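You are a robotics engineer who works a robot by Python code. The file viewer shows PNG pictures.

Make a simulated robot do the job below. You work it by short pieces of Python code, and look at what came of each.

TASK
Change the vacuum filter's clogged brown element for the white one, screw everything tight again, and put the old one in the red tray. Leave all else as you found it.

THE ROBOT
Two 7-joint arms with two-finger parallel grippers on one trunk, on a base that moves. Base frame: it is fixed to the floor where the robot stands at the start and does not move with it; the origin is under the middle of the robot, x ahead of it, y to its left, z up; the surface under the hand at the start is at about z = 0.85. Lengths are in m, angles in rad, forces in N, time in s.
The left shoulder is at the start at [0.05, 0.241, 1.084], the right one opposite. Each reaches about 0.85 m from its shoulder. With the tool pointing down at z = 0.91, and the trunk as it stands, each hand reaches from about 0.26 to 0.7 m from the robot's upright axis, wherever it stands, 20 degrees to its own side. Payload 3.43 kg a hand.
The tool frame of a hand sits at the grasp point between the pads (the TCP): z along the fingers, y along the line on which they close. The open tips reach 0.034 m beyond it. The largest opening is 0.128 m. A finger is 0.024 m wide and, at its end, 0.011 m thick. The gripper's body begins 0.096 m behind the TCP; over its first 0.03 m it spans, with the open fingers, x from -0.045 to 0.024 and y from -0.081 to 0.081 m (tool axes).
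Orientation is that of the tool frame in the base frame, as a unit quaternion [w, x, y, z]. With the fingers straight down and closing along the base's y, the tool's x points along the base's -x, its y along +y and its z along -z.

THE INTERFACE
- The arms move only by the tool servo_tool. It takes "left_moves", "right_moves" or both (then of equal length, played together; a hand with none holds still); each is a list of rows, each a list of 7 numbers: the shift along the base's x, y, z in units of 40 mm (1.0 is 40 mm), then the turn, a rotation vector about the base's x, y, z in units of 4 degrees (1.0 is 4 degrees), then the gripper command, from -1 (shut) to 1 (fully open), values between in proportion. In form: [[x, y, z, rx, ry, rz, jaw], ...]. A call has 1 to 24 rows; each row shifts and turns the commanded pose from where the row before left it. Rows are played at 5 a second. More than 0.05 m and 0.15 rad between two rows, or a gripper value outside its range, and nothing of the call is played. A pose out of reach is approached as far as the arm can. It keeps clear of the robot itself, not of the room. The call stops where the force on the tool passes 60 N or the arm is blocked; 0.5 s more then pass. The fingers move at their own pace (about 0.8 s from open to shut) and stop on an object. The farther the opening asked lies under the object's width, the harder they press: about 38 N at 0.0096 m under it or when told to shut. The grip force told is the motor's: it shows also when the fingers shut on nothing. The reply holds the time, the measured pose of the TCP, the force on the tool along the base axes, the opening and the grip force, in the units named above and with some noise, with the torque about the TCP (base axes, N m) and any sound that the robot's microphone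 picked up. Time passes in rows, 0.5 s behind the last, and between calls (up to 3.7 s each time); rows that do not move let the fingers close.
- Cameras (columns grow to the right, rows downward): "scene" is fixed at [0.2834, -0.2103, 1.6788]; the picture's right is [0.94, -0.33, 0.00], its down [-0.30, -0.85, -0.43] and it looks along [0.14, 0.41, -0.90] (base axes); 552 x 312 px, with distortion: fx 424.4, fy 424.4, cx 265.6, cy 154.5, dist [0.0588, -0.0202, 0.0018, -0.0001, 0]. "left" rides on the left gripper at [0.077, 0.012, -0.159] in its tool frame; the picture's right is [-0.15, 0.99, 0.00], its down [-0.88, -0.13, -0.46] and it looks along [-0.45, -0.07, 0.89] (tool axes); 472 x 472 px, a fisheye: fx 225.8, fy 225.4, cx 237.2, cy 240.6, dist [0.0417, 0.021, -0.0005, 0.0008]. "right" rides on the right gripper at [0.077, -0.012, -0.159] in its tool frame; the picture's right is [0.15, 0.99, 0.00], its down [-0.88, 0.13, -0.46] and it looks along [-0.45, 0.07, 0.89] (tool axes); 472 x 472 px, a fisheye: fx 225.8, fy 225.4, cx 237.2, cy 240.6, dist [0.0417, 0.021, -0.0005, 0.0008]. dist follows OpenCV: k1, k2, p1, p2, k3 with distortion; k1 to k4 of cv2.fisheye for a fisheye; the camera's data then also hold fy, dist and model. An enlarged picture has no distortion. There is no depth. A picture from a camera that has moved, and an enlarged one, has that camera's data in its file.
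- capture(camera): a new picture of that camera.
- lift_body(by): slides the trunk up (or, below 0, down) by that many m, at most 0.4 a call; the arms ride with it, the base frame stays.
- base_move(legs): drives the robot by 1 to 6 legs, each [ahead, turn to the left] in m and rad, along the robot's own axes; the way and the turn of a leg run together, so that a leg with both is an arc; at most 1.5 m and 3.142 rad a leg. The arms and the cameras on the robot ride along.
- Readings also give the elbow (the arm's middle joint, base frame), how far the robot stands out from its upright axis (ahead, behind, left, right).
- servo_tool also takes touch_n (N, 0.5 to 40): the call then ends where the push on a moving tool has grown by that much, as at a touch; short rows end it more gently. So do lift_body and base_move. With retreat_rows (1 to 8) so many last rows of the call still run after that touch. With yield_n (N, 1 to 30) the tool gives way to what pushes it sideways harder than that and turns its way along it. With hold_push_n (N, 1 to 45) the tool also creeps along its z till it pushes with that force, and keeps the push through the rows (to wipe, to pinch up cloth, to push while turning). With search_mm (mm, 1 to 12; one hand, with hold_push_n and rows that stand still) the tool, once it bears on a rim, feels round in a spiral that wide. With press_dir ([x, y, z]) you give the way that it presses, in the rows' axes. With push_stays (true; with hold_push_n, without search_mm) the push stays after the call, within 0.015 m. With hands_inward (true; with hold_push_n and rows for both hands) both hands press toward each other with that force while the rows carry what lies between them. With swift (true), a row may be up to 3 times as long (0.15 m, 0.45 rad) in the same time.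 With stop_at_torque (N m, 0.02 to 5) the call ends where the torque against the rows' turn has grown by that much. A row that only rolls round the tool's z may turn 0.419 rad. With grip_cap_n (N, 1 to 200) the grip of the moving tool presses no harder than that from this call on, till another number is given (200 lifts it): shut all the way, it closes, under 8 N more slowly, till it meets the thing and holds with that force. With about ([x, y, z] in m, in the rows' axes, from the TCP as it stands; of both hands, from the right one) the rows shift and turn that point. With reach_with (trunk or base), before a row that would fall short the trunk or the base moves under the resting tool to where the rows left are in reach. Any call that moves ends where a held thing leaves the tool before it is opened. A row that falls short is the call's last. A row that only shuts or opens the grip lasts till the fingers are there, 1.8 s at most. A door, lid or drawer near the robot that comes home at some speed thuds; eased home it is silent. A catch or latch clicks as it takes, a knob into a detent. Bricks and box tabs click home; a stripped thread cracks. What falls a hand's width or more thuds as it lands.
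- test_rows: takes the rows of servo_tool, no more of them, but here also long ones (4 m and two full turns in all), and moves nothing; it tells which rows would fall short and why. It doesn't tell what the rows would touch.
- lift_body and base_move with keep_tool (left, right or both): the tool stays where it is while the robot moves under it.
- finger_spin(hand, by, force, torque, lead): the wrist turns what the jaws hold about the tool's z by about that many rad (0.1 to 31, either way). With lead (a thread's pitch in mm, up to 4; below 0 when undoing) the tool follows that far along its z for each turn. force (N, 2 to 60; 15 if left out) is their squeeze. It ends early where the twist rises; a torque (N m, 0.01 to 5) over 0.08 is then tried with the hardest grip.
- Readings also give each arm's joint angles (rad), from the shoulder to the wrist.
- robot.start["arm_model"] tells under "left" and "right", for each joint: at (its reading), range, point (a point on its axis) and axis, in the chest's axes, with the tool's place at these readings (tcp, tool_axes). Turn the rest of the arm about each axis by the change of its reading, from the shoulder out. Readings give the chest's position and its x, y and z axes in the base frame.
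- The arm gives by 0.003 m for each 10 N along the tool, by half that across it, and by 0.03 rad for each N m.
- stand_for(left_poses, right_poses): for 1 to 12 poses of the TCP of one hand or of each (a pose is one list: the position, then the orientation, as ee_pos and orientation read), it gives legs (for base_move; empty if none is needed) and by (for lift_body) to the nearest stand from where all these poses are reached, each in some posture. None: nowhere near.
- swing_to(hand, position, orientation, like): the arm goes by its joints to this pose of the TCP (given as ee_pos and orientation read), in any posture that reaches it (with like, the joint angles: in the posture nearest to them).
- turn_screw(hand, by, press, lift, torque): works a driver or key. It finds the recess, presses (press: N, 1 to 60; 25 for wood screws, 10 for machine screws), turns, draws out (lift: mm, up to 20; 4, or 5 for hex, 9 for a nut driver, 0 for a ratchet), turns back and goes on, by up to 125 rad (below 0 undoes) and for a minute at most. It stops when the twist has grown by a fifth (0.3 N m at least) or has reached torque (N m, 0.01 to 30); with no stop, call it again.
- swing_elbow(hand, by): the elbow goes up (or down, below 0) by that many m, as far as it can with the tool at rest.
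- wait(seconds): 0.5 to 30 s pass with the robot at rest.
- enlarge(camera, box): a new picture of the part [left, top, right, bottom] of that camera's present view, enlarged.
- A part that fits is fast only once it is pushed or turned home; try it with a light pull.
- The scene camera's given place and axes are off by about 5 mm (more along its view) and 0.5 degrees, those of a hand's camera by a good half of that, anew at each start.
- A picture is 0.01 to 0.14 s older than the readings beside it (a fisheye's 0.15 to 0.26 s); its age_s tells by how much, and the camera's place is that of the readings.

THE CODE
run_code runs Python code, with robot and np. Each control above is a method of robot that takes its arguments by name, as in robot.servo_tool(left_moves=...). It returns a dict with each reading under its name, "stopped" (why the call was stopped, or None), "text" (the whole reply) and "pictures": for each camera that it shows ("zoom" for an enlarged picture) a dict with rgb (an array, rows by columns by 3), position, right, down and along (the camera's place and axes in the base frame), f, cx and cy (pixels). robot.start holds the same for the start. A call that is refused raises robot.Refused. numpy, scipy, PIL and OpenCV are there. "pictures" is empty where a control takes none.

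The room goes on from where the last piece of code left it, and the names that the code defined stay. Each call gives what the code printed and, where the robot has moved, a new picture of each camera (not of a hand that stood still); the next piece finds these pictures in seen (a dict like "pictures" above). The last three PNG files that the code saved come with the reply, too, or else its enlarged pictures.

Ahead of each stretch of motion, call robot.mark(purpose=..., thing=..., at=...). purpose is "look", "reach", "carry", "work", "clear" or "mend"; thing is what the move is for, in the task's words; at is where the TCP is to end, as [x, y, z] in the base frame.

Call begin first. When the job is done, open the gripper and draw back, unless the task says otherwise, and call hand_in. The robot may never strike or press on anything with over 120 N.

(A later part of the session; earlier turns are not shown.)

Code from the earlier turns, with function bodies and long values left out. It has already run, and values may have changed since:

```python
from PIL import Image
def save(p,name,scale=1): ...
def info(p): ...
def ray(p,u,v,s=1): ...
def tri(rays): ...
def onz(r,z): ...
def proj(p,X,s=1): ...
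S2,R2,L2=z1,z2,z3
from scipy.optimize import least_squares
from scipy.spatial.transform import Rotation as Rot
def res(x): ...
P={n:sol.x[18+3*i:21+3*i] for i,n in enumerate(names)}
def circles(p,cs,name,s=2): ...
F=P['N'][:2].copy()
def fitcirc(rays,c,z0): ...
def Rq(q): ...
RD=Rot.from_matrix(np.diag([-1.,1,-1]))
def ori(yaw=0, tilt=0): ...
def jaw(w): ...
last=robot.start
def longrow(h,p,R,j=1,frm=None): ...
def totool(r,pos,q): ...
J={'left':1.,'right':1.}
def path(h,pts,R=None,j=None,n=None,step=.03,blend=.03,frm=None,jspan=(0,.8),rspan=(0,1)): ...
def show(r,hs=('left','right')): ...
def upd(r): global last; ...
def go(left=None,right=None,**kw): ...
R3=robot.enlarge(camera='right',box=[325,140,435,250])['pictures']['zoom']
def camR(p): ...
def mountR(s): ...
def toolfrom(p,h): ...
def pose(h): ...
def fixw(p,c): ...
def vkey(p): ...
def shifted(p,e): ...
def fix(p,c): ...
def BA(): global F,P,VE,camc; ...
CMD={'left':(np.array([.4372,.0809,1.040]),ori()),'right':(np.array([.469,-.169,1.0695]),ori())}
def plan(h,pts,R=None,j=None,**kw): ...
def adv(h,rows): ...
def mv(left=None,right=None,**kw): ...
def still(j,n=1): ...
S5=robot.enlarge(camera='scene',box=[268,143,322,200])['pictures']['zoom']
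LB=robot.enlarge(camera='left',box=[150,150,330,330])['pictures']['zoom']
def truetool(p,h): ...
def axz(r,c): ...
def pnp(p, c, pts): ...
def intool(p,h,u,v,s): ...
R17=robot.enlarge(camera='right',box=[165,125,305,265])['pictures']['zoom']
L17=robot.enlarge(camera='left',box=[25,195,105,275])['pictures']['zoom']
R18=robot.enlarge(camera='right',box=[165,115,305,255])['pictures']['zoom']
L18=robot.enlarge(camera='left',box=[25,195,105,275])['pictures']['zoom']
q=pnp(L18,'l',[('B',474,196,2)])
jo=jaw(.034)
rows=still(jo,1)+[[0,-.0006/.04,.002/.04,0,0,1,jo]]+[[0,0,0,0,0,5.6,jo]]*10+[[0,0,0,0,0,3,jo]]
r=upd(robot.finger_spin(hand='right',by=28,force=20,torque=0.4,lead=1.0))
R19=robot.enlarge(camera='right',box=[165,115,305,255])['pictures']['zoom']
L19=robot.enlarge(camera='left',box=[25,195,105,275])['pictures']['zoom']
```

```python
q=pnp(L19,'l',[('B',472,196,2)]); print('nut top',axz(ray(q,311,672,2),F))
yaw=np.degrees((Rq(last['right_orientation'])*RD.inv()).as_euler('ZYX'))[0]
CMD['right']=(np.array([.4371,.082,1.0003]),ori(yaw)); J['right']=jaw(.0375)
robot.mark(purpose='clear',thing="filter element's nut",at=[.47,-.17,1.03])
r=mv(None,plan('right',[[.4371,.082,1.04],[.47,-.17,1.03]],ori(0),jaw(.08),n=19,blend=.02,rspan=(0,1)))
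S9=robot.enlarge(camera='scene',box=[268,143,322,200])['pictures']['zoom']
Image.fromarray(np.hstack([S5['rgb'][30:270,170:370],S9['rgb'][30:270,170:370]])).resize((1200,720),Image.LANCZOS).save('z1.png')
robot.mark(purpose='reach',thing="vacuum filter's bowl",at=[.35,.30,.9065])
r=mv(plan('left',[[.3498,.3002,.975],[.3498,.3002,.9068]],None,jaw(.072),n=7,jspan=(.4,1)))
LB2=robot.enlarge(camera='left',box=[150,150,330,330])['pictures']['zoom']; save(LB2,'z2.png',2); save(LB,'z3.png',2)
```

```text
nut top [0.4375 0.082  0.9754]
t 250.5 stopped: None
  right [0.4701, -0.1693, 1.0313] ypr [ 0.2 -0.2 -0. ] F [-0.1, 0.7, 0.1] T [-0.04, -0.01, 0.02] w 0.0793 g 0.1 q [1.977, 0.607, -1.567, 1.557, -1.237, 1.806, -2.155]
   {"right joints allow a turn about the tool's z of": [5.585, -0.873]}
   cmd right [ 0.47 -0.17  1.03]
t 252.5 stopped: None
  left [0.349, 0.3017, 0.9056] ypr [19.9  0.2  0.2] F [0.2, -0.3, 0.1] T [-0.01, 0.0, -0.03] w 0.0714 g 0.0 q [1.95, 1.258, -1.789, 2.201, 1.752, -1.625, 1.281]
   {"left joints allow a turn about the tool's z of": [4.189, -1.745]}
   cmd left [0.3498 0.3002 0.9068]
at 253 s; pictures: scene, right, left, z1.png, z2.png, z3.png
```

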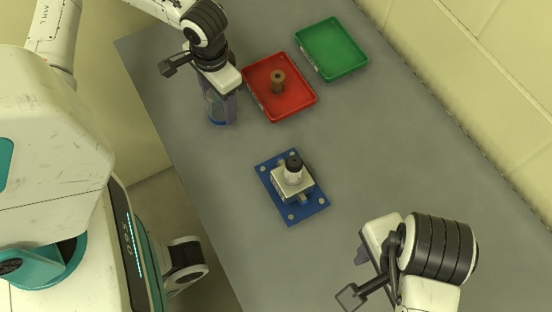

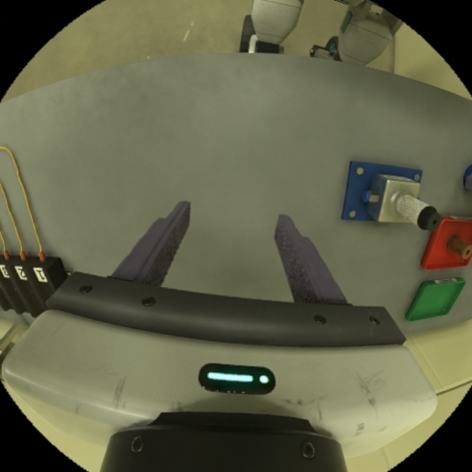

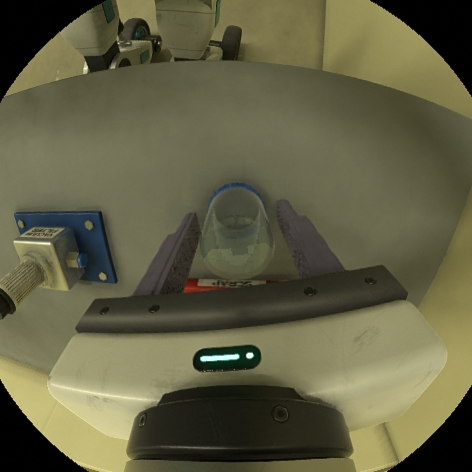

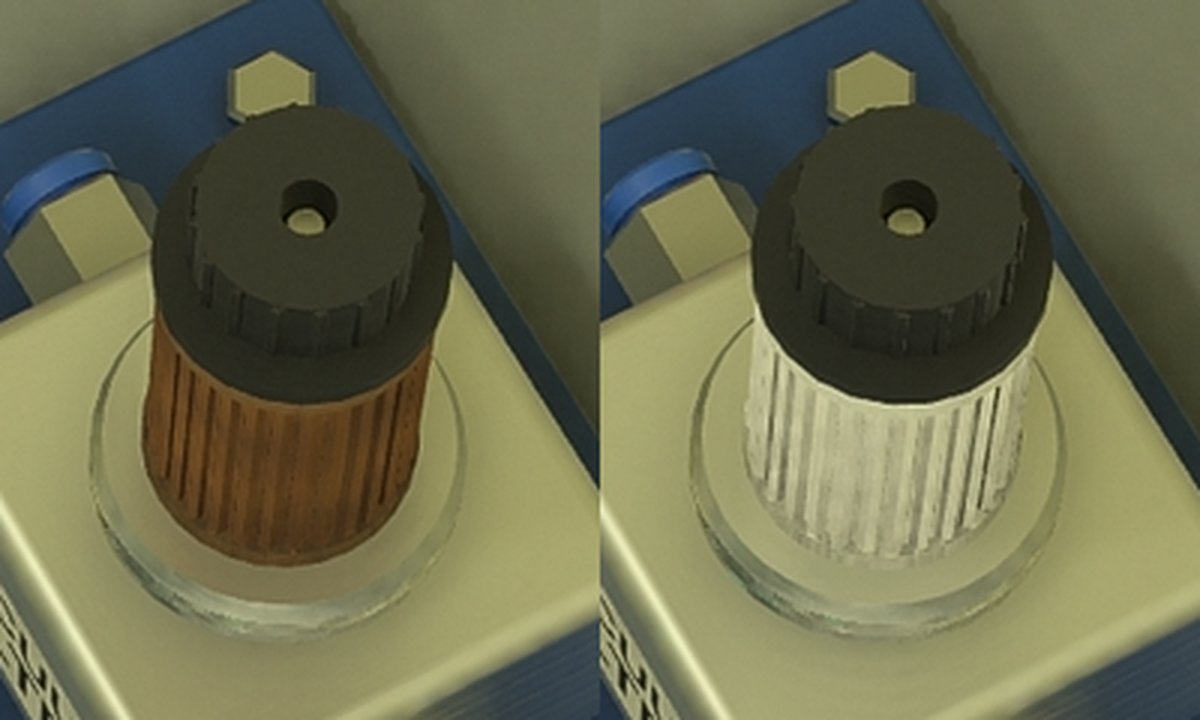

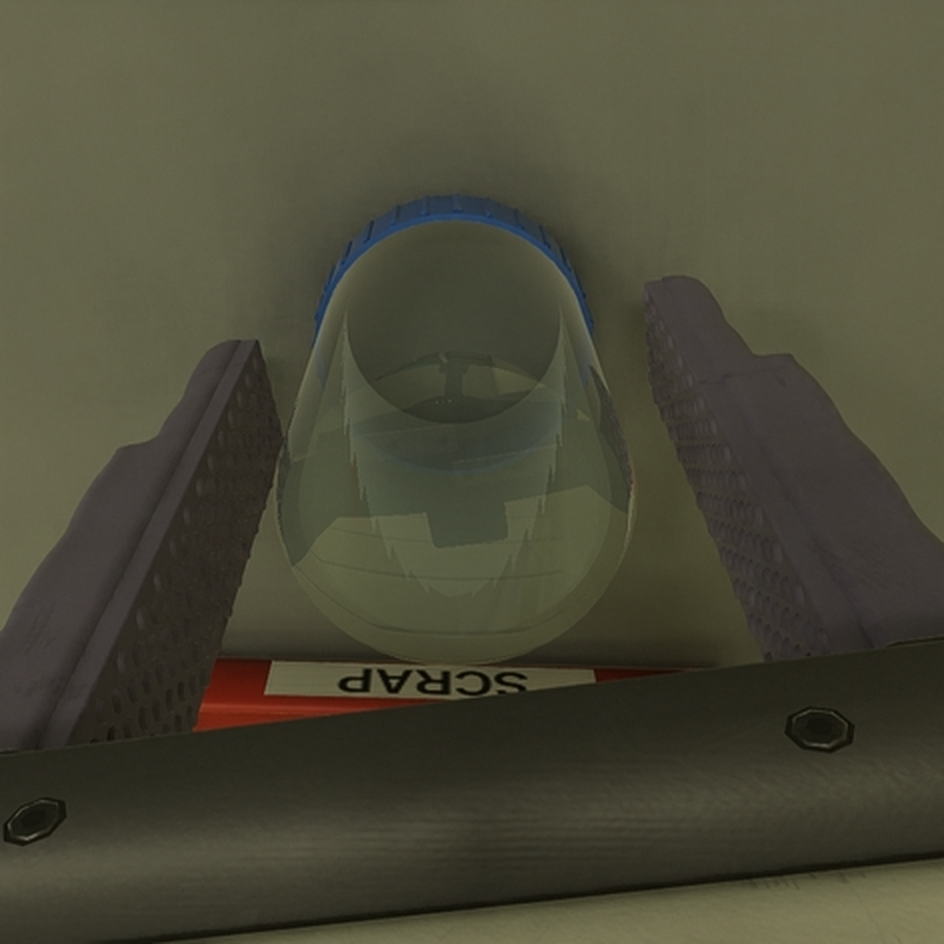

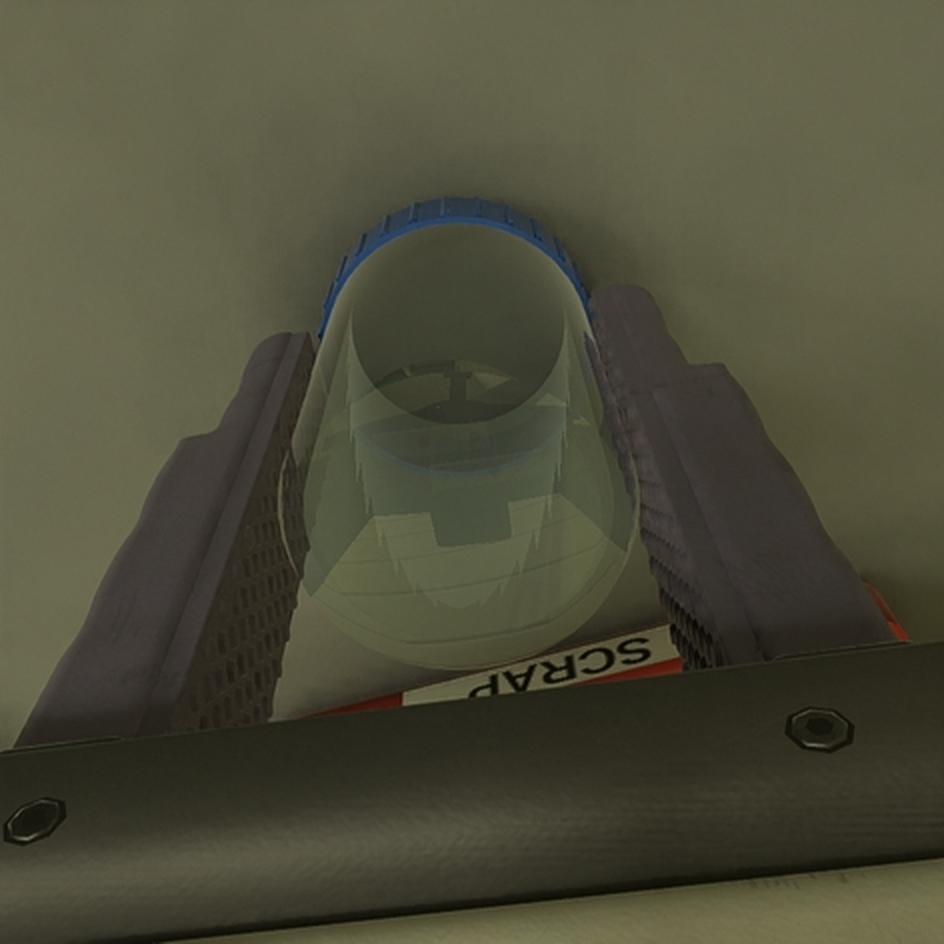

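```python
r=mv(still(-1,2),grip_cap_n=30)
robot.mark(purpose='carry',thing="vacuum filter's bowl onto its neck",at=[.4373,.0818,.964])
rows=plan('left',[[.3498,.3002,.975],[.40,.17,1.066],[.4374,.082,1.066],[.4374,.082,1.043]],ori(95),-1,n=21,blend=.03,rspan=(0,1))
print(robot.test_rows(left_moves=rows+[[0,0,-2,0,0,0,-1]])['text'])
r=mv(rows)
L20=robot.enlarge(camera='left',box=[160,110,320,270])['pictures']['zoom']; save(L20,'z1.png',2)
R20=robot.enlarge(camera='right',box=[332,145,472,285])['pictures']['zoom']; save(R20,'z2.png',2)
```

```text
t 253.7 stopped: None
  left [0.3491, 0.3017, 0.9057] ypr [19.9  0.2  0.2] F [0.3, -0.9, 0.3] T [-0.02, 0.02, 0.01] w 0.0536 g 30.5 q [1.95, 1.258, -1.787, 2.201, 1.752, -1.625, 1.281]
   {'left_mean force': [0.06, -0.24, -0.07], 'right_mean force': [-0.3, -0.22, -0.04], "left joints allow a turn about the tool's z of": [4.189, -1.745]}
   cmd left [0.3498 0.3002 0.9068]
every row is in reach
t 258.4 stopped: None
  left [0.4366, 0.0824, 1.0422] ypr [94.9  0.3  0.2] F [0.4, -0.8, -0.8] T [0.04, -0.02, 0.02] w 0.0536 g 29.6 q [2.19, 0.401, -1.784, 1.564, 2.138, -1.62, 2.773]
   {"left joints allow a turn about the tool's z of": [5.934, -0.698]}
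   cmd left [0.4374 0.082  1.043 ]
at 258 s; pictures: scene, left, z1.png, z2.png
```

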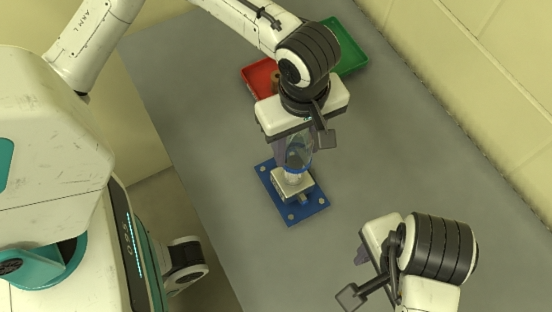

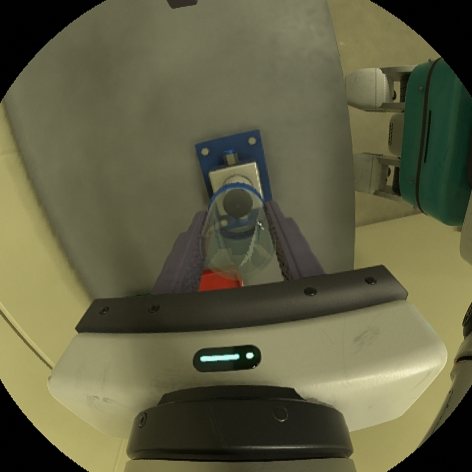

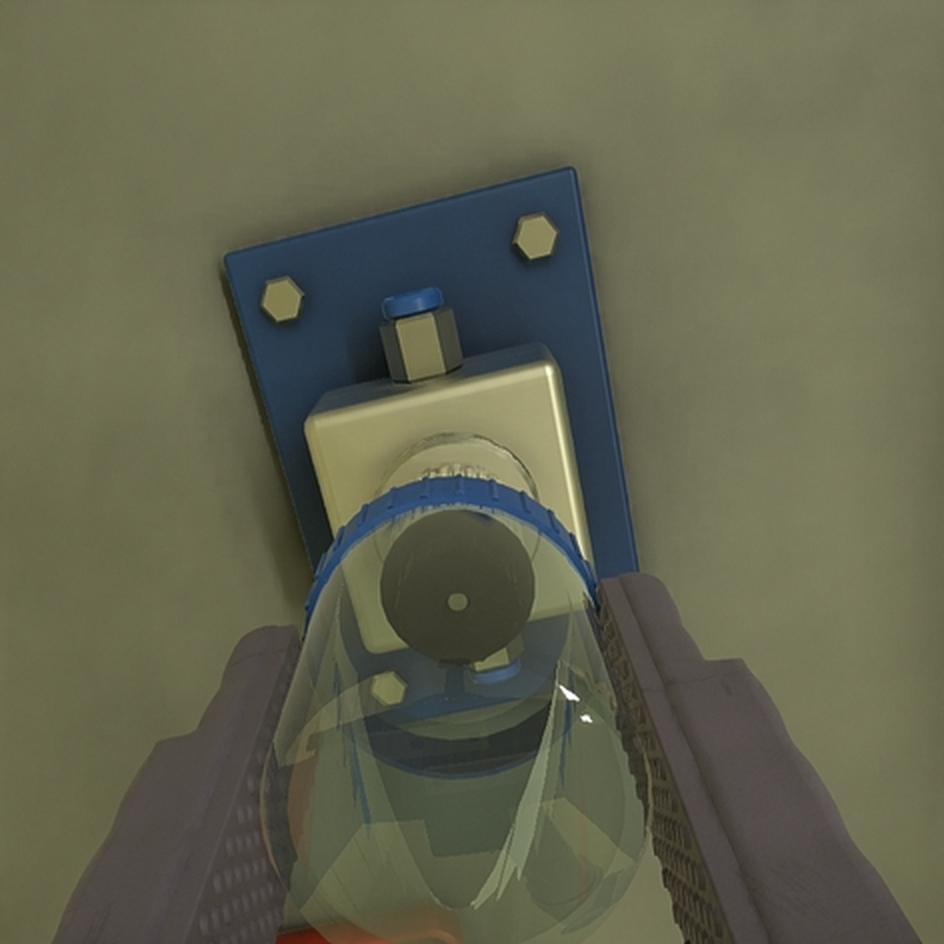

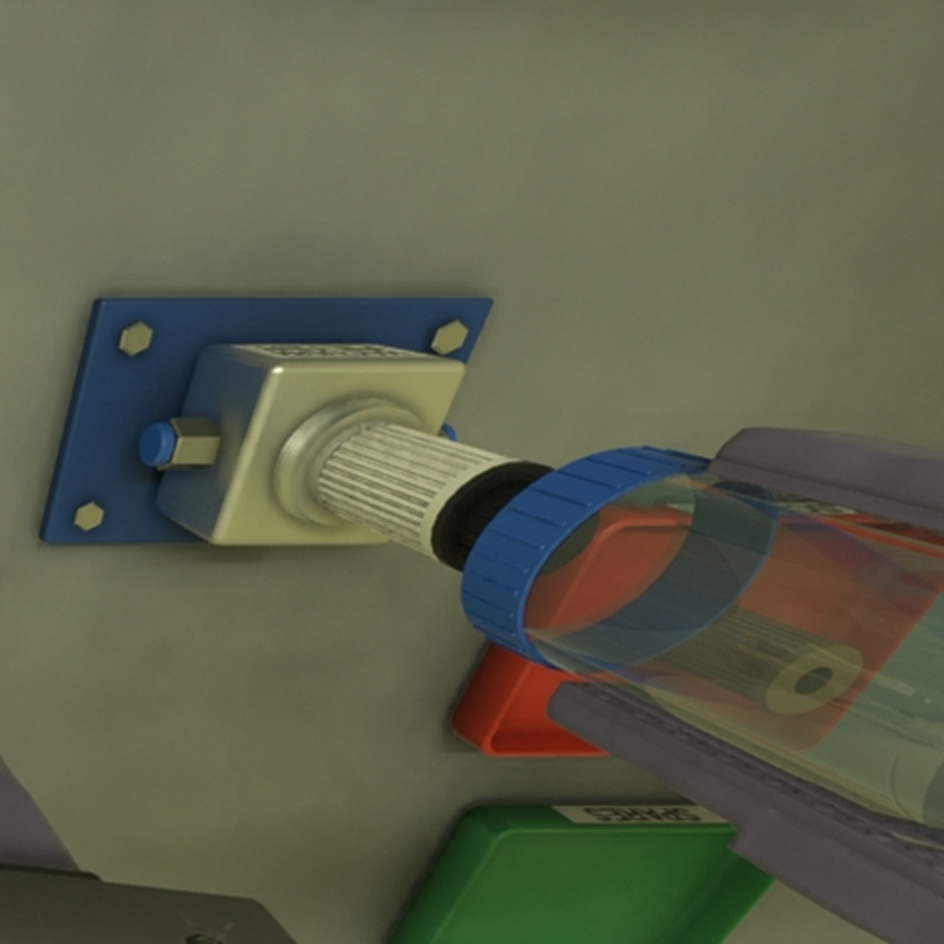

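```python
P['ST']=np.array([*F,.9718])
ql=pnp(L20,'l',[('C',281,299,2),('B',535,237,2),('D',389,689,2),('ST',457.5,602,2)]); a,R=truetool(L20,'left')
qr=pnp(R20,'r',[('A',451,338,2),('B',137,339,2),('C',90,517,2)])
rays=[ray(ql,455,477,2),ray(ql,360,511,2),ray(ql,550,513,2),ray(ql,313,583,2),ray(ql,592,570,2),ray(qr,462,590,2),ray(qr,520,493,2),ray(qr,630,447,2),ray(qr,478,543,2)]
s=least_squares(lambda x:[np.linalg.norm(onz(r,x[2])[:2]-x[:2])-.0285 for r in rays],[*F,.985]); BB=s.x
bt=a+R.apply([0,0,.058]); rv=np.degrees((R*ori(95).inv()).as_rotvec())
print(a,rv,'bottom by tool',bt,'by rim',BB,np.round(s.fun*1000,1),F)
d=F-(BB[:2]+bt[:2])/2; print(d); assert np.linalg.norm(d)<.003
c=CMD['left'][0]
Rn=Rot.from_rotvec(np.radians([-rv[0],-rv[1],0])*.7)*CMD['left'][1]
d=d-(Rn.apply([0,0,.058])-CMD['left'][1].apply([0,0,.058]))[:2]
r=mv(plan('left',[[c[0]+d[0],c[1]+d[1],1.03],[c[0]+d[0],c[1]+d[1],.975]],Rn,n=8))
r=mv([[0,0,-.002/.04,0,0,0,-1]]*9,touch_n=4)
L21=robot.enlarge(camera='left',box=[160,110,320,270])['pictures']['zoom']; save(L21,'z1.png',2)
R21=robot.enlarge(camera='right',box=[335,150,445,260])['pictures']['zoom']; save(R21,'z2.png',2)
```

```text
[0.4377 0.0814 1.0425] [-0.3026  0.0452 -0.2886] bottom by tool [0.4377 0.0811 0.9845] by rim [0.4378 0.0809 0.9861] [-0.1  0.  -0.2  0.5  0.3 -0.2  0.5 -0.  -0.2] [0.4372 0.0818]
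[-0.0005  0.0008]
t 260.2 stopped: None
  left [0.4362, 0.0828, 0.9739] ypr [94.9  0.3  0.2] F [0.2, -0.1, -0.9] T [-0.01, 0.02, 0.01] w 0.0536 g 29.6 q [2.105, 0.429, -1.855, 1.686, 2.049, -1.475, 2.822]
   {"left joints allow a turn about the tool's z of": [5.934, -0.524]}
   cmd left [0.4368 0.0825 0.975 ]
t 262.2 stopped: stopped in row 7 (left hand): the force on the tool changed by as much as was asked; the commanded pose now lies on the row's line, as far along as the tool got
  left [0.4382, 0.0837, 0.963] ypr [95.1 -0.2 -0.1] F [1.8, 1.5, 0.5] T [-0.01, 0.02, 0.01] w 0.0532 g 29.5 q [2.091, 0.426, -1.864, 1.698, 2.028, -1.461, 2.834]
   {"left joints allow a turn about the tool's z of": [5.934, -0.175], 'stopped in row 7 (left hand)': "the force on the tool changed by as much as was asked; the commanded pose now lies on the row's line, as far along as the tool got"}
   cmd left [0.4382 0.0837 0.963 ]
at 262 s; pictures: scene, left, z1.png, z2.png
```

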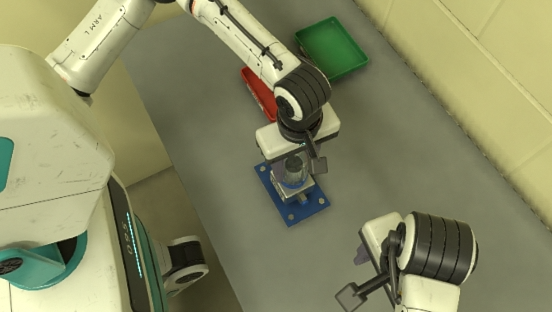

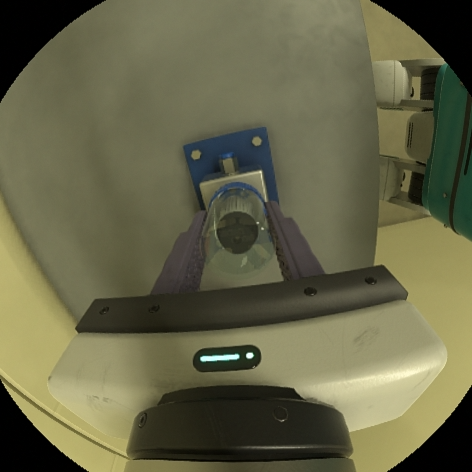

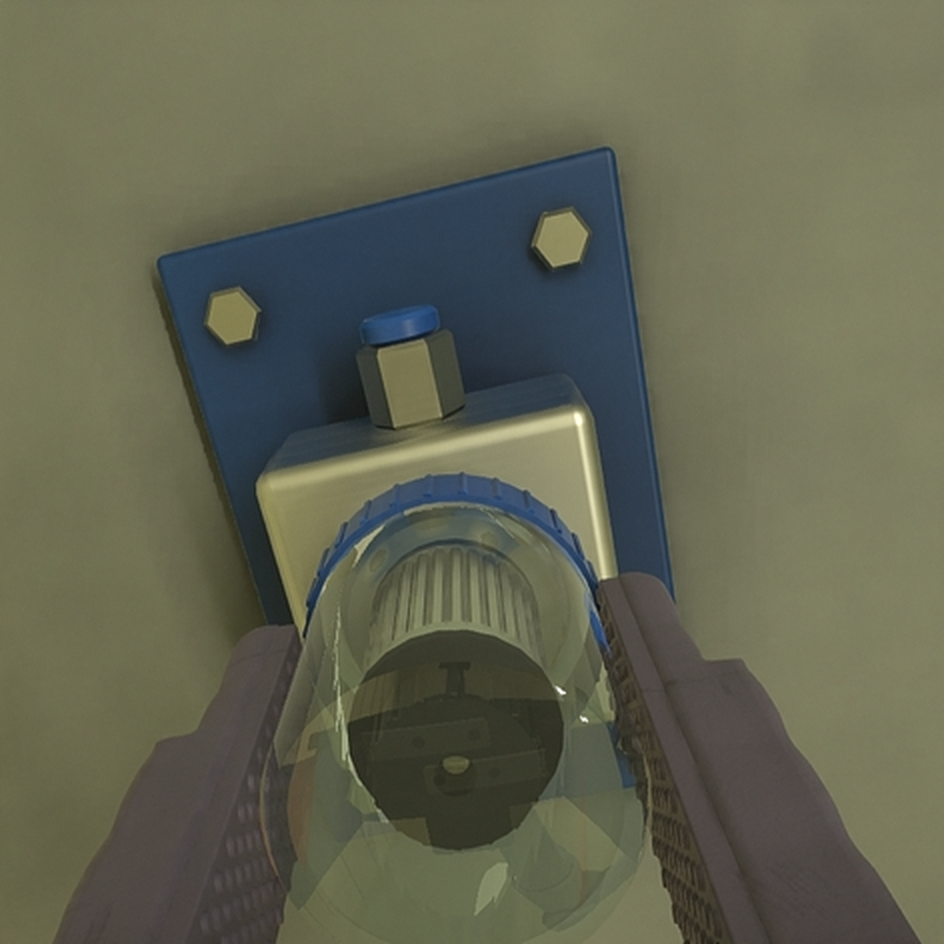

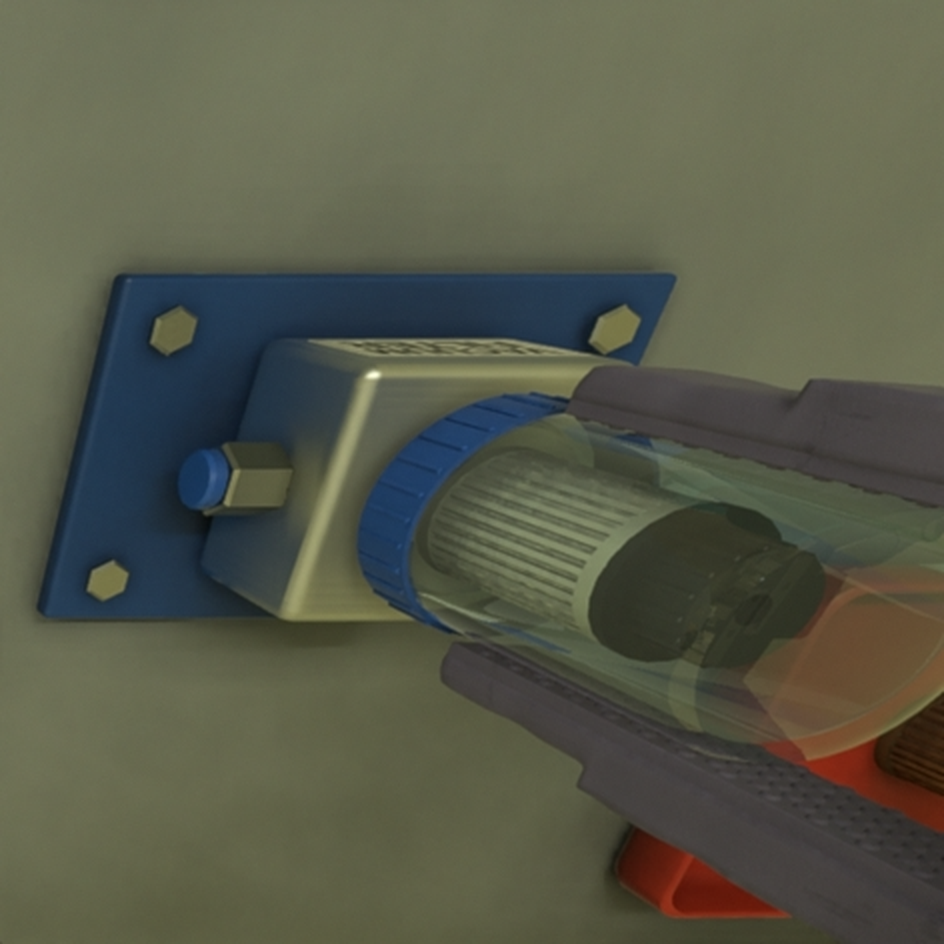

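```python
pnp(L21,'l',[('C',231,316,2),('B',561,238,2),('N',455,777,2)]); print(truetool(L21,'left')[0])
robot.mark(purpose='work',thing="vacuum filter's bowl (screw tight)",at=[.4373,.0818,.958])
rows=[[0,0,0,0,0,-2.5,-1]]+[[0,0,0,0,0,-5,-1]]*9+[[0,0,0,0,0,-2.5,-1]]
print(robot.test_rows(left_moves=rows)['text'])
r=mv(rows,hold_push_n=4,stop_at_torque=.3)
L22=robot.enlarge(camera='left',box=[160,110,320,270])['pictures']['zoom']; save(L22,'z1.png',2)
R22=robot.enlarge(camera='right',box=[335,150,445,260])['pictures']['zoom']; save(R22,'z2.png',2)
```

```text
[0.4369 0.0829 0.9628]
every row is in reach
t 264.8 stopped: None
  left [0.4366, 0.082, 0.9631] ypr [-105.    -0.2   -0.1] F [1.0, -3.3, 2.1] T [0.03, 0.11, 0.04] w 0.0532 g 29.0 q [1.752, 0.45, -1.44, 1.698, 1.765, -1.754, -0.557]
   {"left joints allow a turn about the tool's z of": [2.443, -3.665]}
   cmd left [0.4366 0.082  0.9631]
at 265 s; pictures: scene, left, z1.png, z2.png
```

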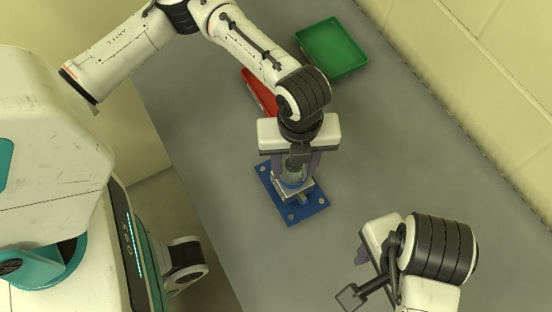

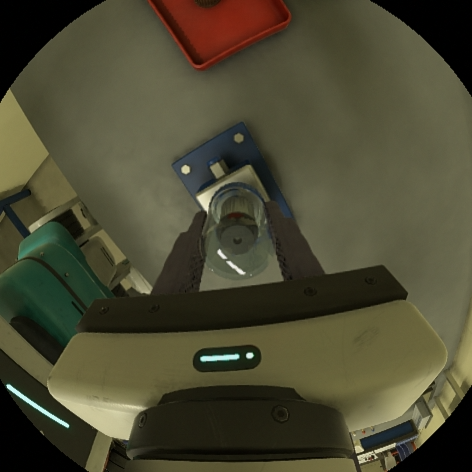

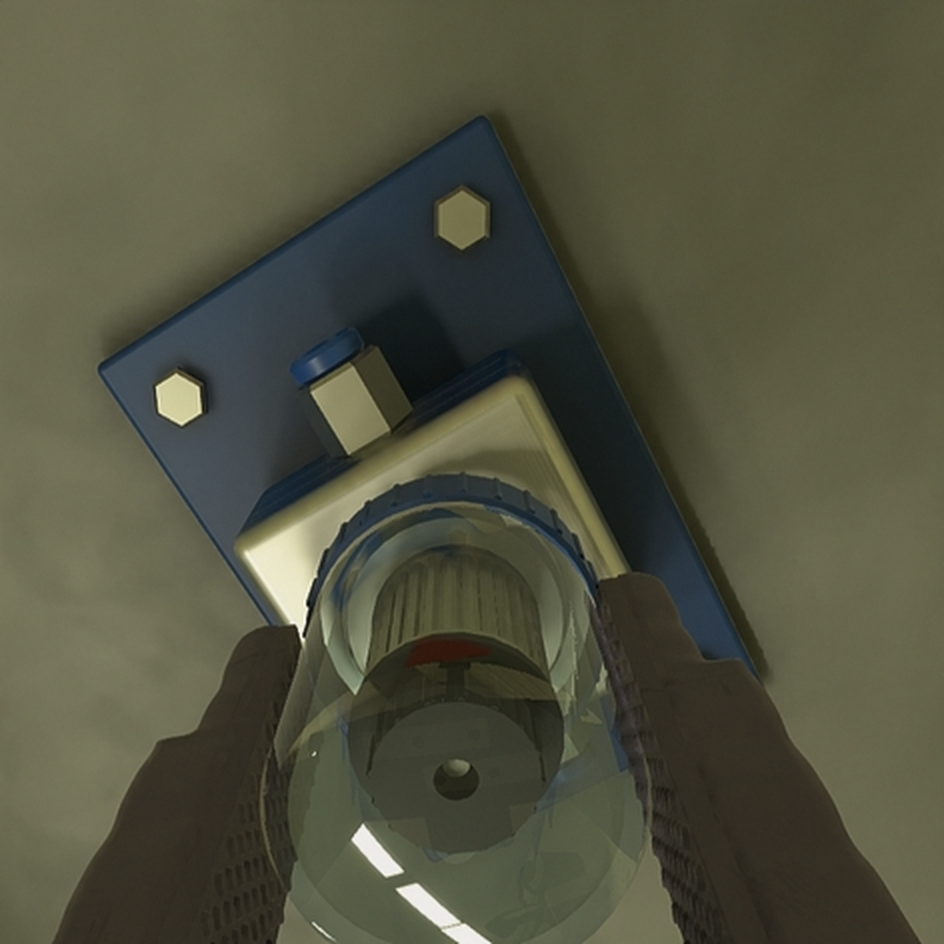

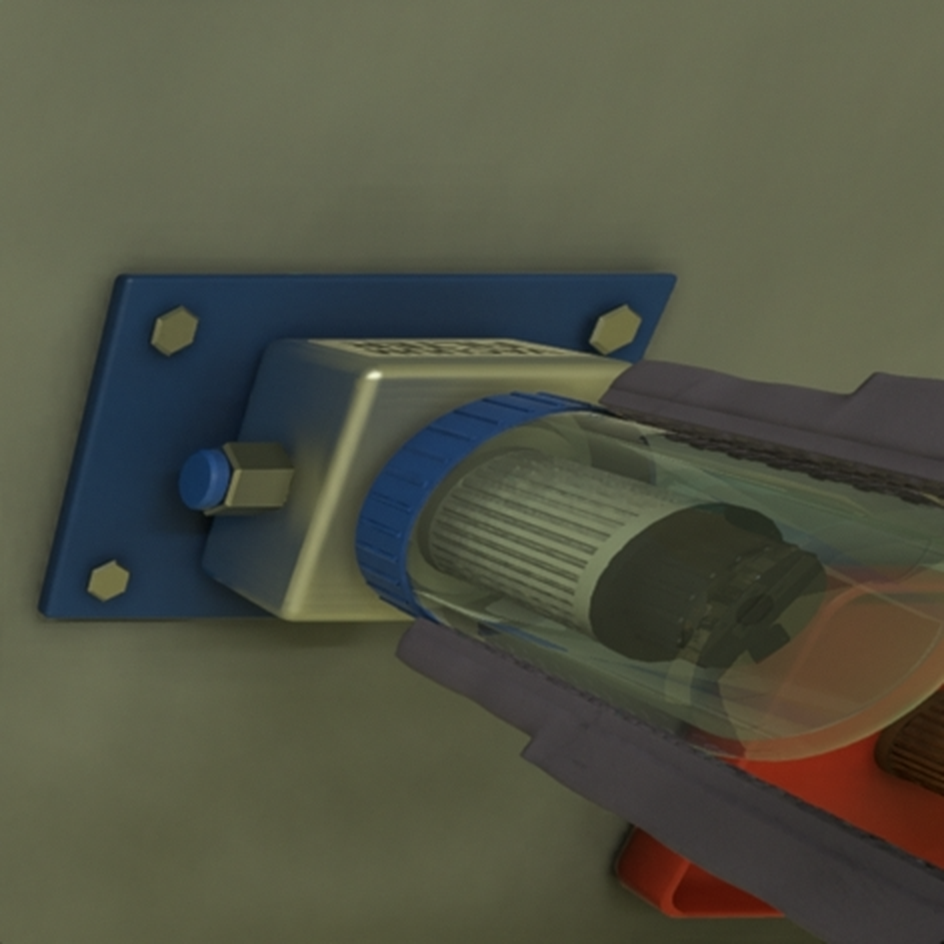

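```python
r=mv([[.0001/.04,-.0005/.04,.0003/.04,0,0,-1,-1]],grip_cap_n=200)
r=upd(robot.finger_spin(hand='left',by=22,force=30,torque=1.0,lead=2.0)); print(r['text'])
L23=robot.enlarge(camera='left',box=[160,110,320,270])['pictures']['zoom']; save(L23,'z1.png',2)
R23=robot.enlarge(camera='right',box=[335,150,445,260])['pictures']['zoom']; save(R23,'z2.png',2)
```

```text
t 265.5 stopped: None
  left [0.4365, 0.082, 0.9631] ypr [-109.    -0.2   -0.1] F [0.5, -1.7, 3.2] T [-0.02, 0.03, 0.01] w 0.0531 g 37.4 q [1.747, 0.449, -1.435, 1.696, 1.761, -1.759, -0.627]
   {"left joints allow a turn about the tool's z of": [2.269, -3.665]}
   cmd left [0.4367 0.0815 0.9634]
clock: 307.9
left_ee_pos: [0.4372, 0.0818, 0.9568]
left_orientation: [0.007, 0.45, 0.893, -0.004]
left_contact_force: [-0.3, -1.0, 0.1]
left_mean force: [0.23, 0.07, -0.31]
left_wrist_torque: [0.0, -0.01, 0.02]
left_grip_width: 0.0679
left_gripper_force: 0.0
left_joint angles: [1.45, 0.377, -1.068, 1.717, 1.513, -2.025, 0.368]
left_elbow: [0.3454, 0.3384, 1.0612]
right_ee_pos: [0.4707, -0.1691, 1.0302]
right_orientation: [0.002, -0.001, 1.0, -0.001]
right_contact_force: [0.1, -0.1, 0.1]
right_mean force: [-0.13, 0.1, -0.18]
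right_wrist_torque: [0.0, -0.01, -0.01]
right_grip_width: 0.0793
right_gripper_force: 0.1
right_joint angles: [1.976, 0.606, -1.567, 1.557, -1.237, 1.805, -2.155]
right_elbow: [0.2951, -0.4027, 1.1888]
trunk travel left (down, up): [-0.257, 0.145]
robot x, y, heading: [0.0013, 0.0015, -0.004]
stands out: [0.517, 0.28, 0.406, 0.463]
chest position: [-0.0005, -0.0, 1.0858]
chest axes: [[1.0, 0.0, 0.0], [0.0, 1.0, 0.0], [0.0, 0.0, 1.0]]
fingers rolled: 15.691
strokes: 8
stopped: the twist at the wrist rose to the torque asked for
at 308 s; pictures: scene, left, z1.png, z2.png
```

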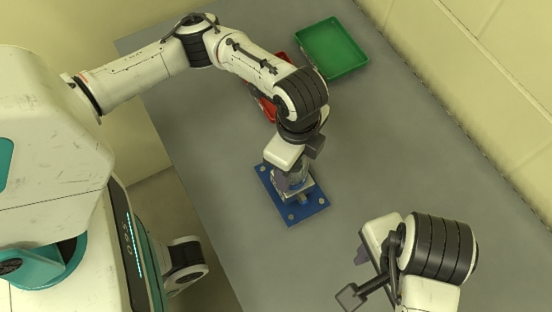

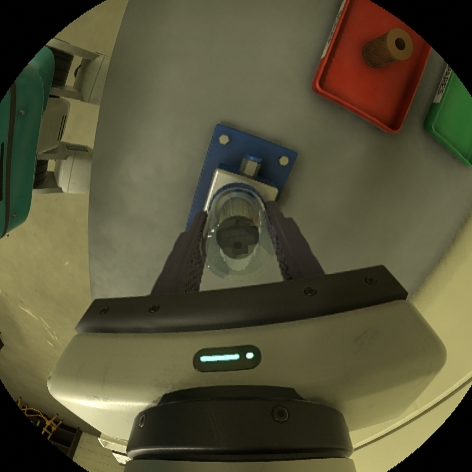

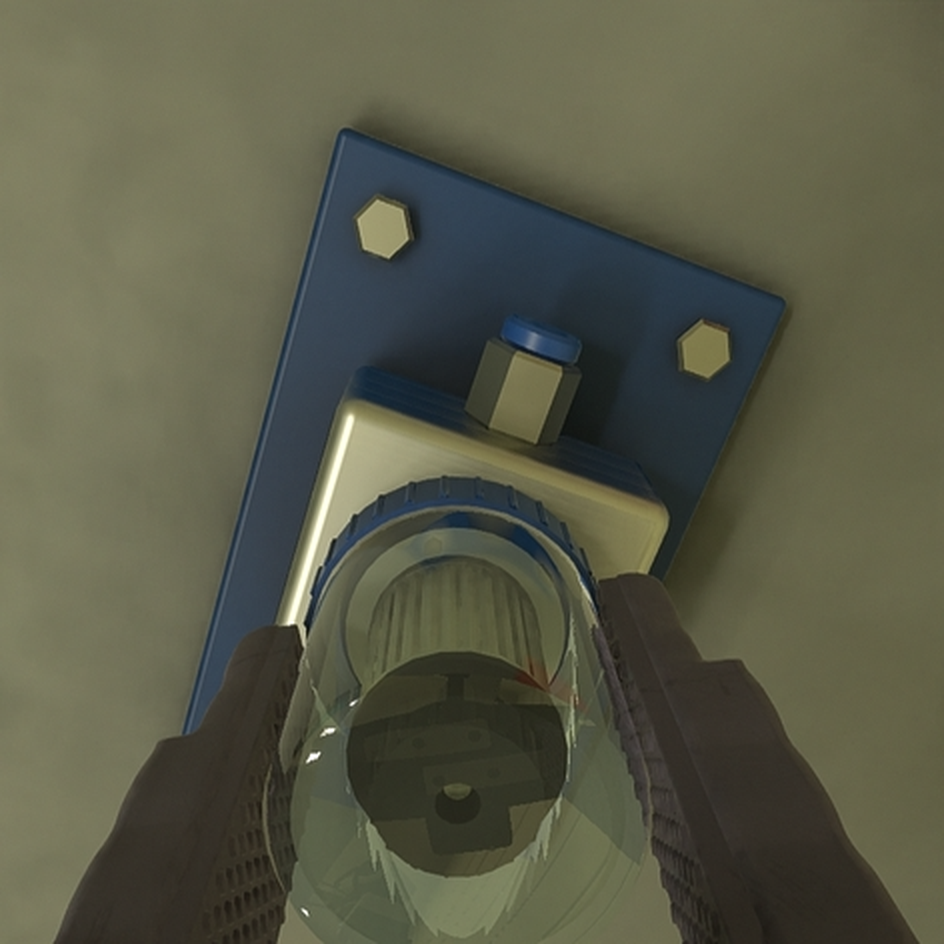

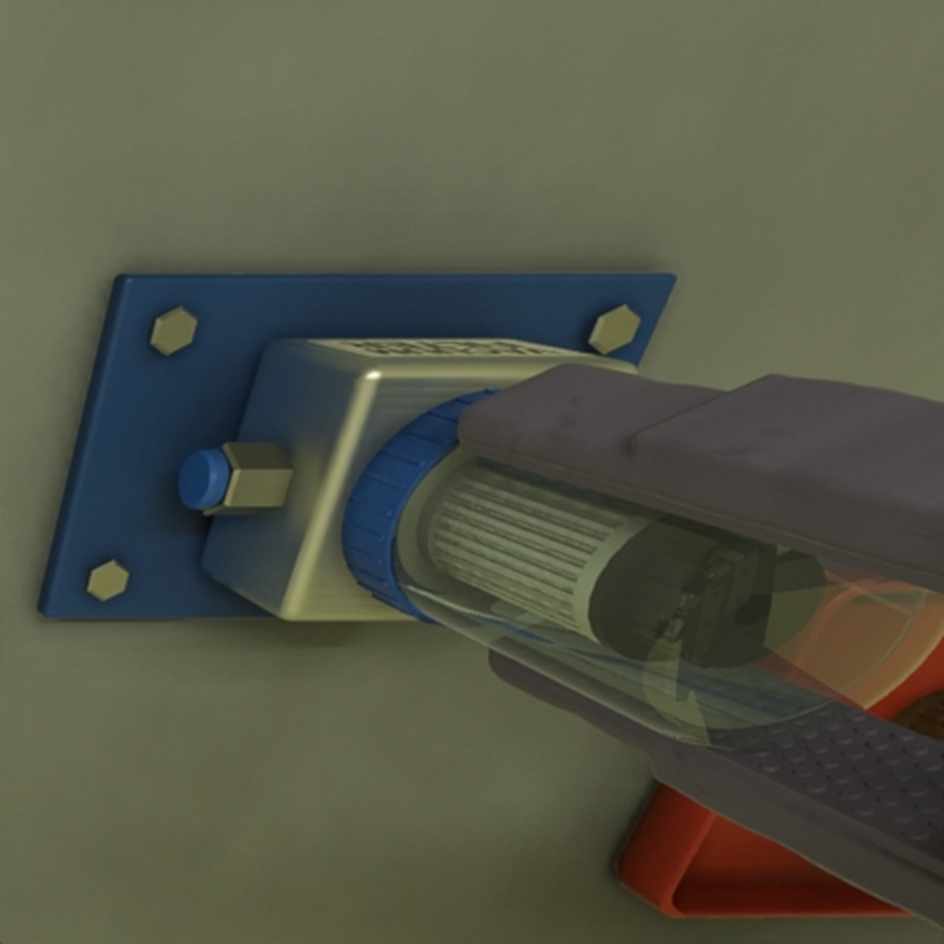

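```python
qr=pnp(R23,'r',[('A',618,330,2),('B',177,331,2),('C',109,581,2)])
def zfit(q,uvs): 
    return least_squares(lambda x:[np.linalg.norm(onz(ray(q,*uv,2),x[0])[:2]-F)-.0285 for uv in uvs],[.9]).x
print('collar now',zfit(qr,[(342,525),(365,468),(420,414)]),'at first',zfit(fix(R3,'r'),[(314,550),(340,487),(400,437)]))
CMD['left']=(np.array(last['left_ee_pos']),Rq(last['left_orientation'])); J['left']=jaw(.068)
rows=plan('left',[[.4372,.0818,1.06],[.39,.22,1.08]],ori(-20),1,n=13,blend=.025,jspan=(0,.4),rspan=(.15,1))
t=robot.test_rows(left_moves=rows)['text']; print(t)
if t.startswith('every'):
    robot.mark(purpose='clear',thing="vacuum filter's bowl",at=[.39,.22,1.08])
    r=mv(rows)
    S10=robot.enlarge(camera='scene',box=[268,143,322,200])['pictures']['zoom']
    Image.fromarray(np.hstack([S2['rgb'][10:290,170:370],S10['rgb'][10:290,170:370]])).resize((1200,840),Image.LANCZOS).save('z1.png')
    save(robot.enlarge(camera='scene',box=[190,5,390,135])['pictures']['zoom'],'z2.png',2)
    save(robot.enlarge(camera='right',box=[335,150,455,270])['pictures']['zoom'],'z3.png',2)
```

```text
collar now [0.9005] at first [0.9016]
every row is in reach
t 310.9 stopped: None
  left [0.389, 0.2214, 1.0802] ypr [-19.5  -0.   -0.2] F [-0.4, -1.0, 0.0] T [-0.02, 0.0, 0.01] w 0.1259 g 0.0 q [2.232, 0.827, -1.655, 1.796, 2.11, -1.855, 0.688]
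   {"left joints allow a turn about the tool's z of": [3.665, -2.618]}
   cmd left [0.39 0.22 1.08]
at 311 s; pictures: scene, left, z1.png, z2.png, z3.png
```

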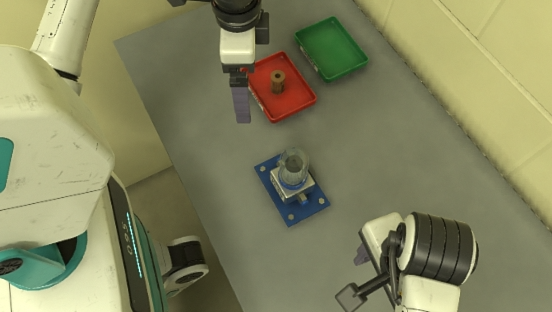

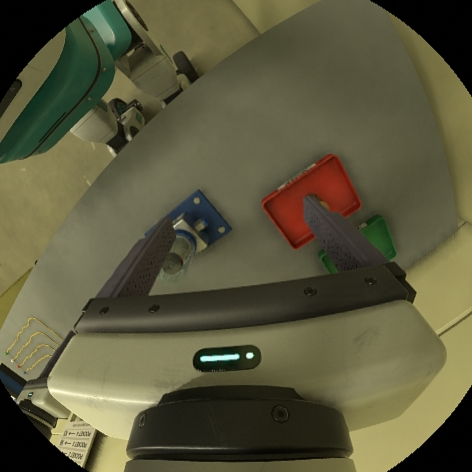

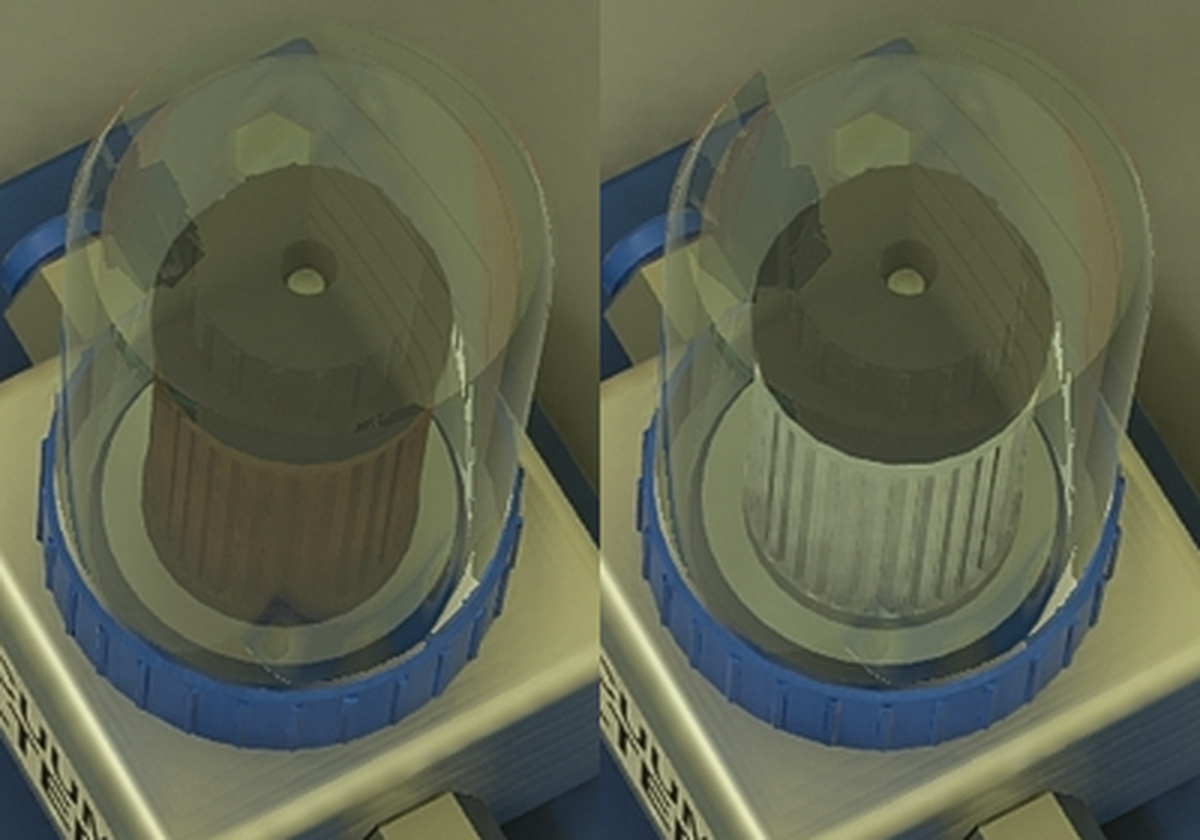

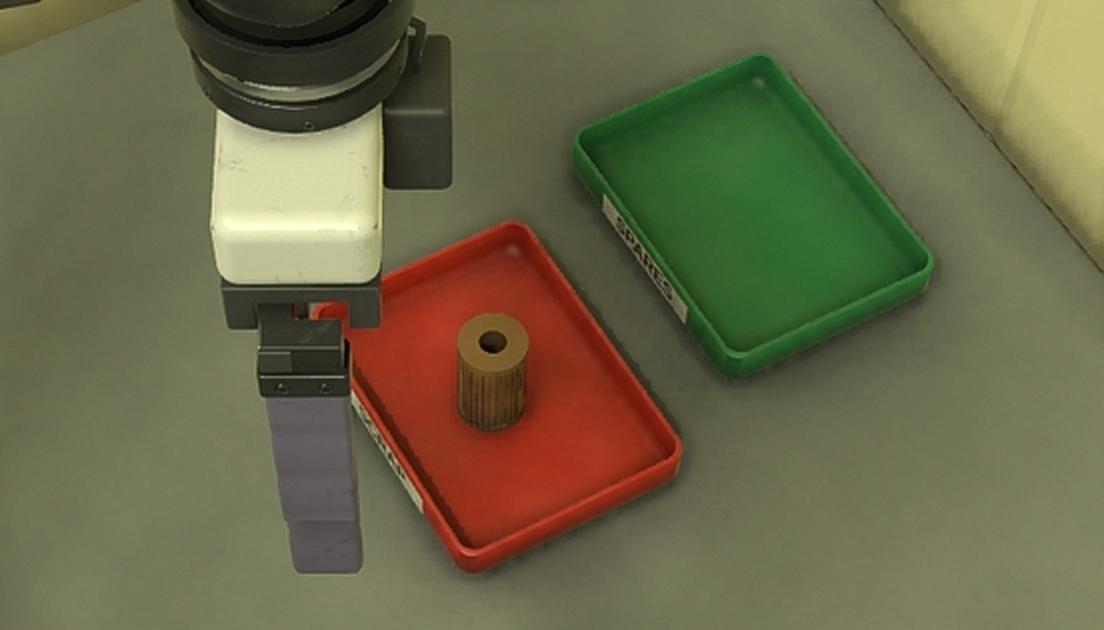

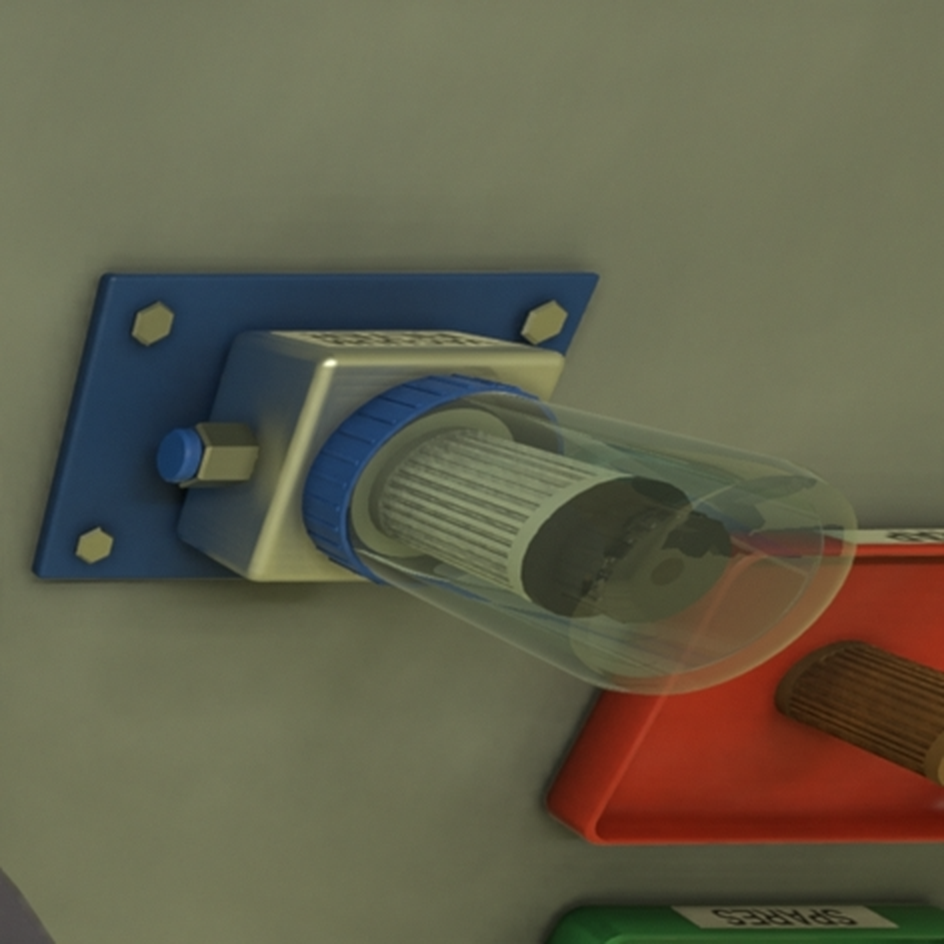

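Request:
hand_in()

```text
Handed in.
```

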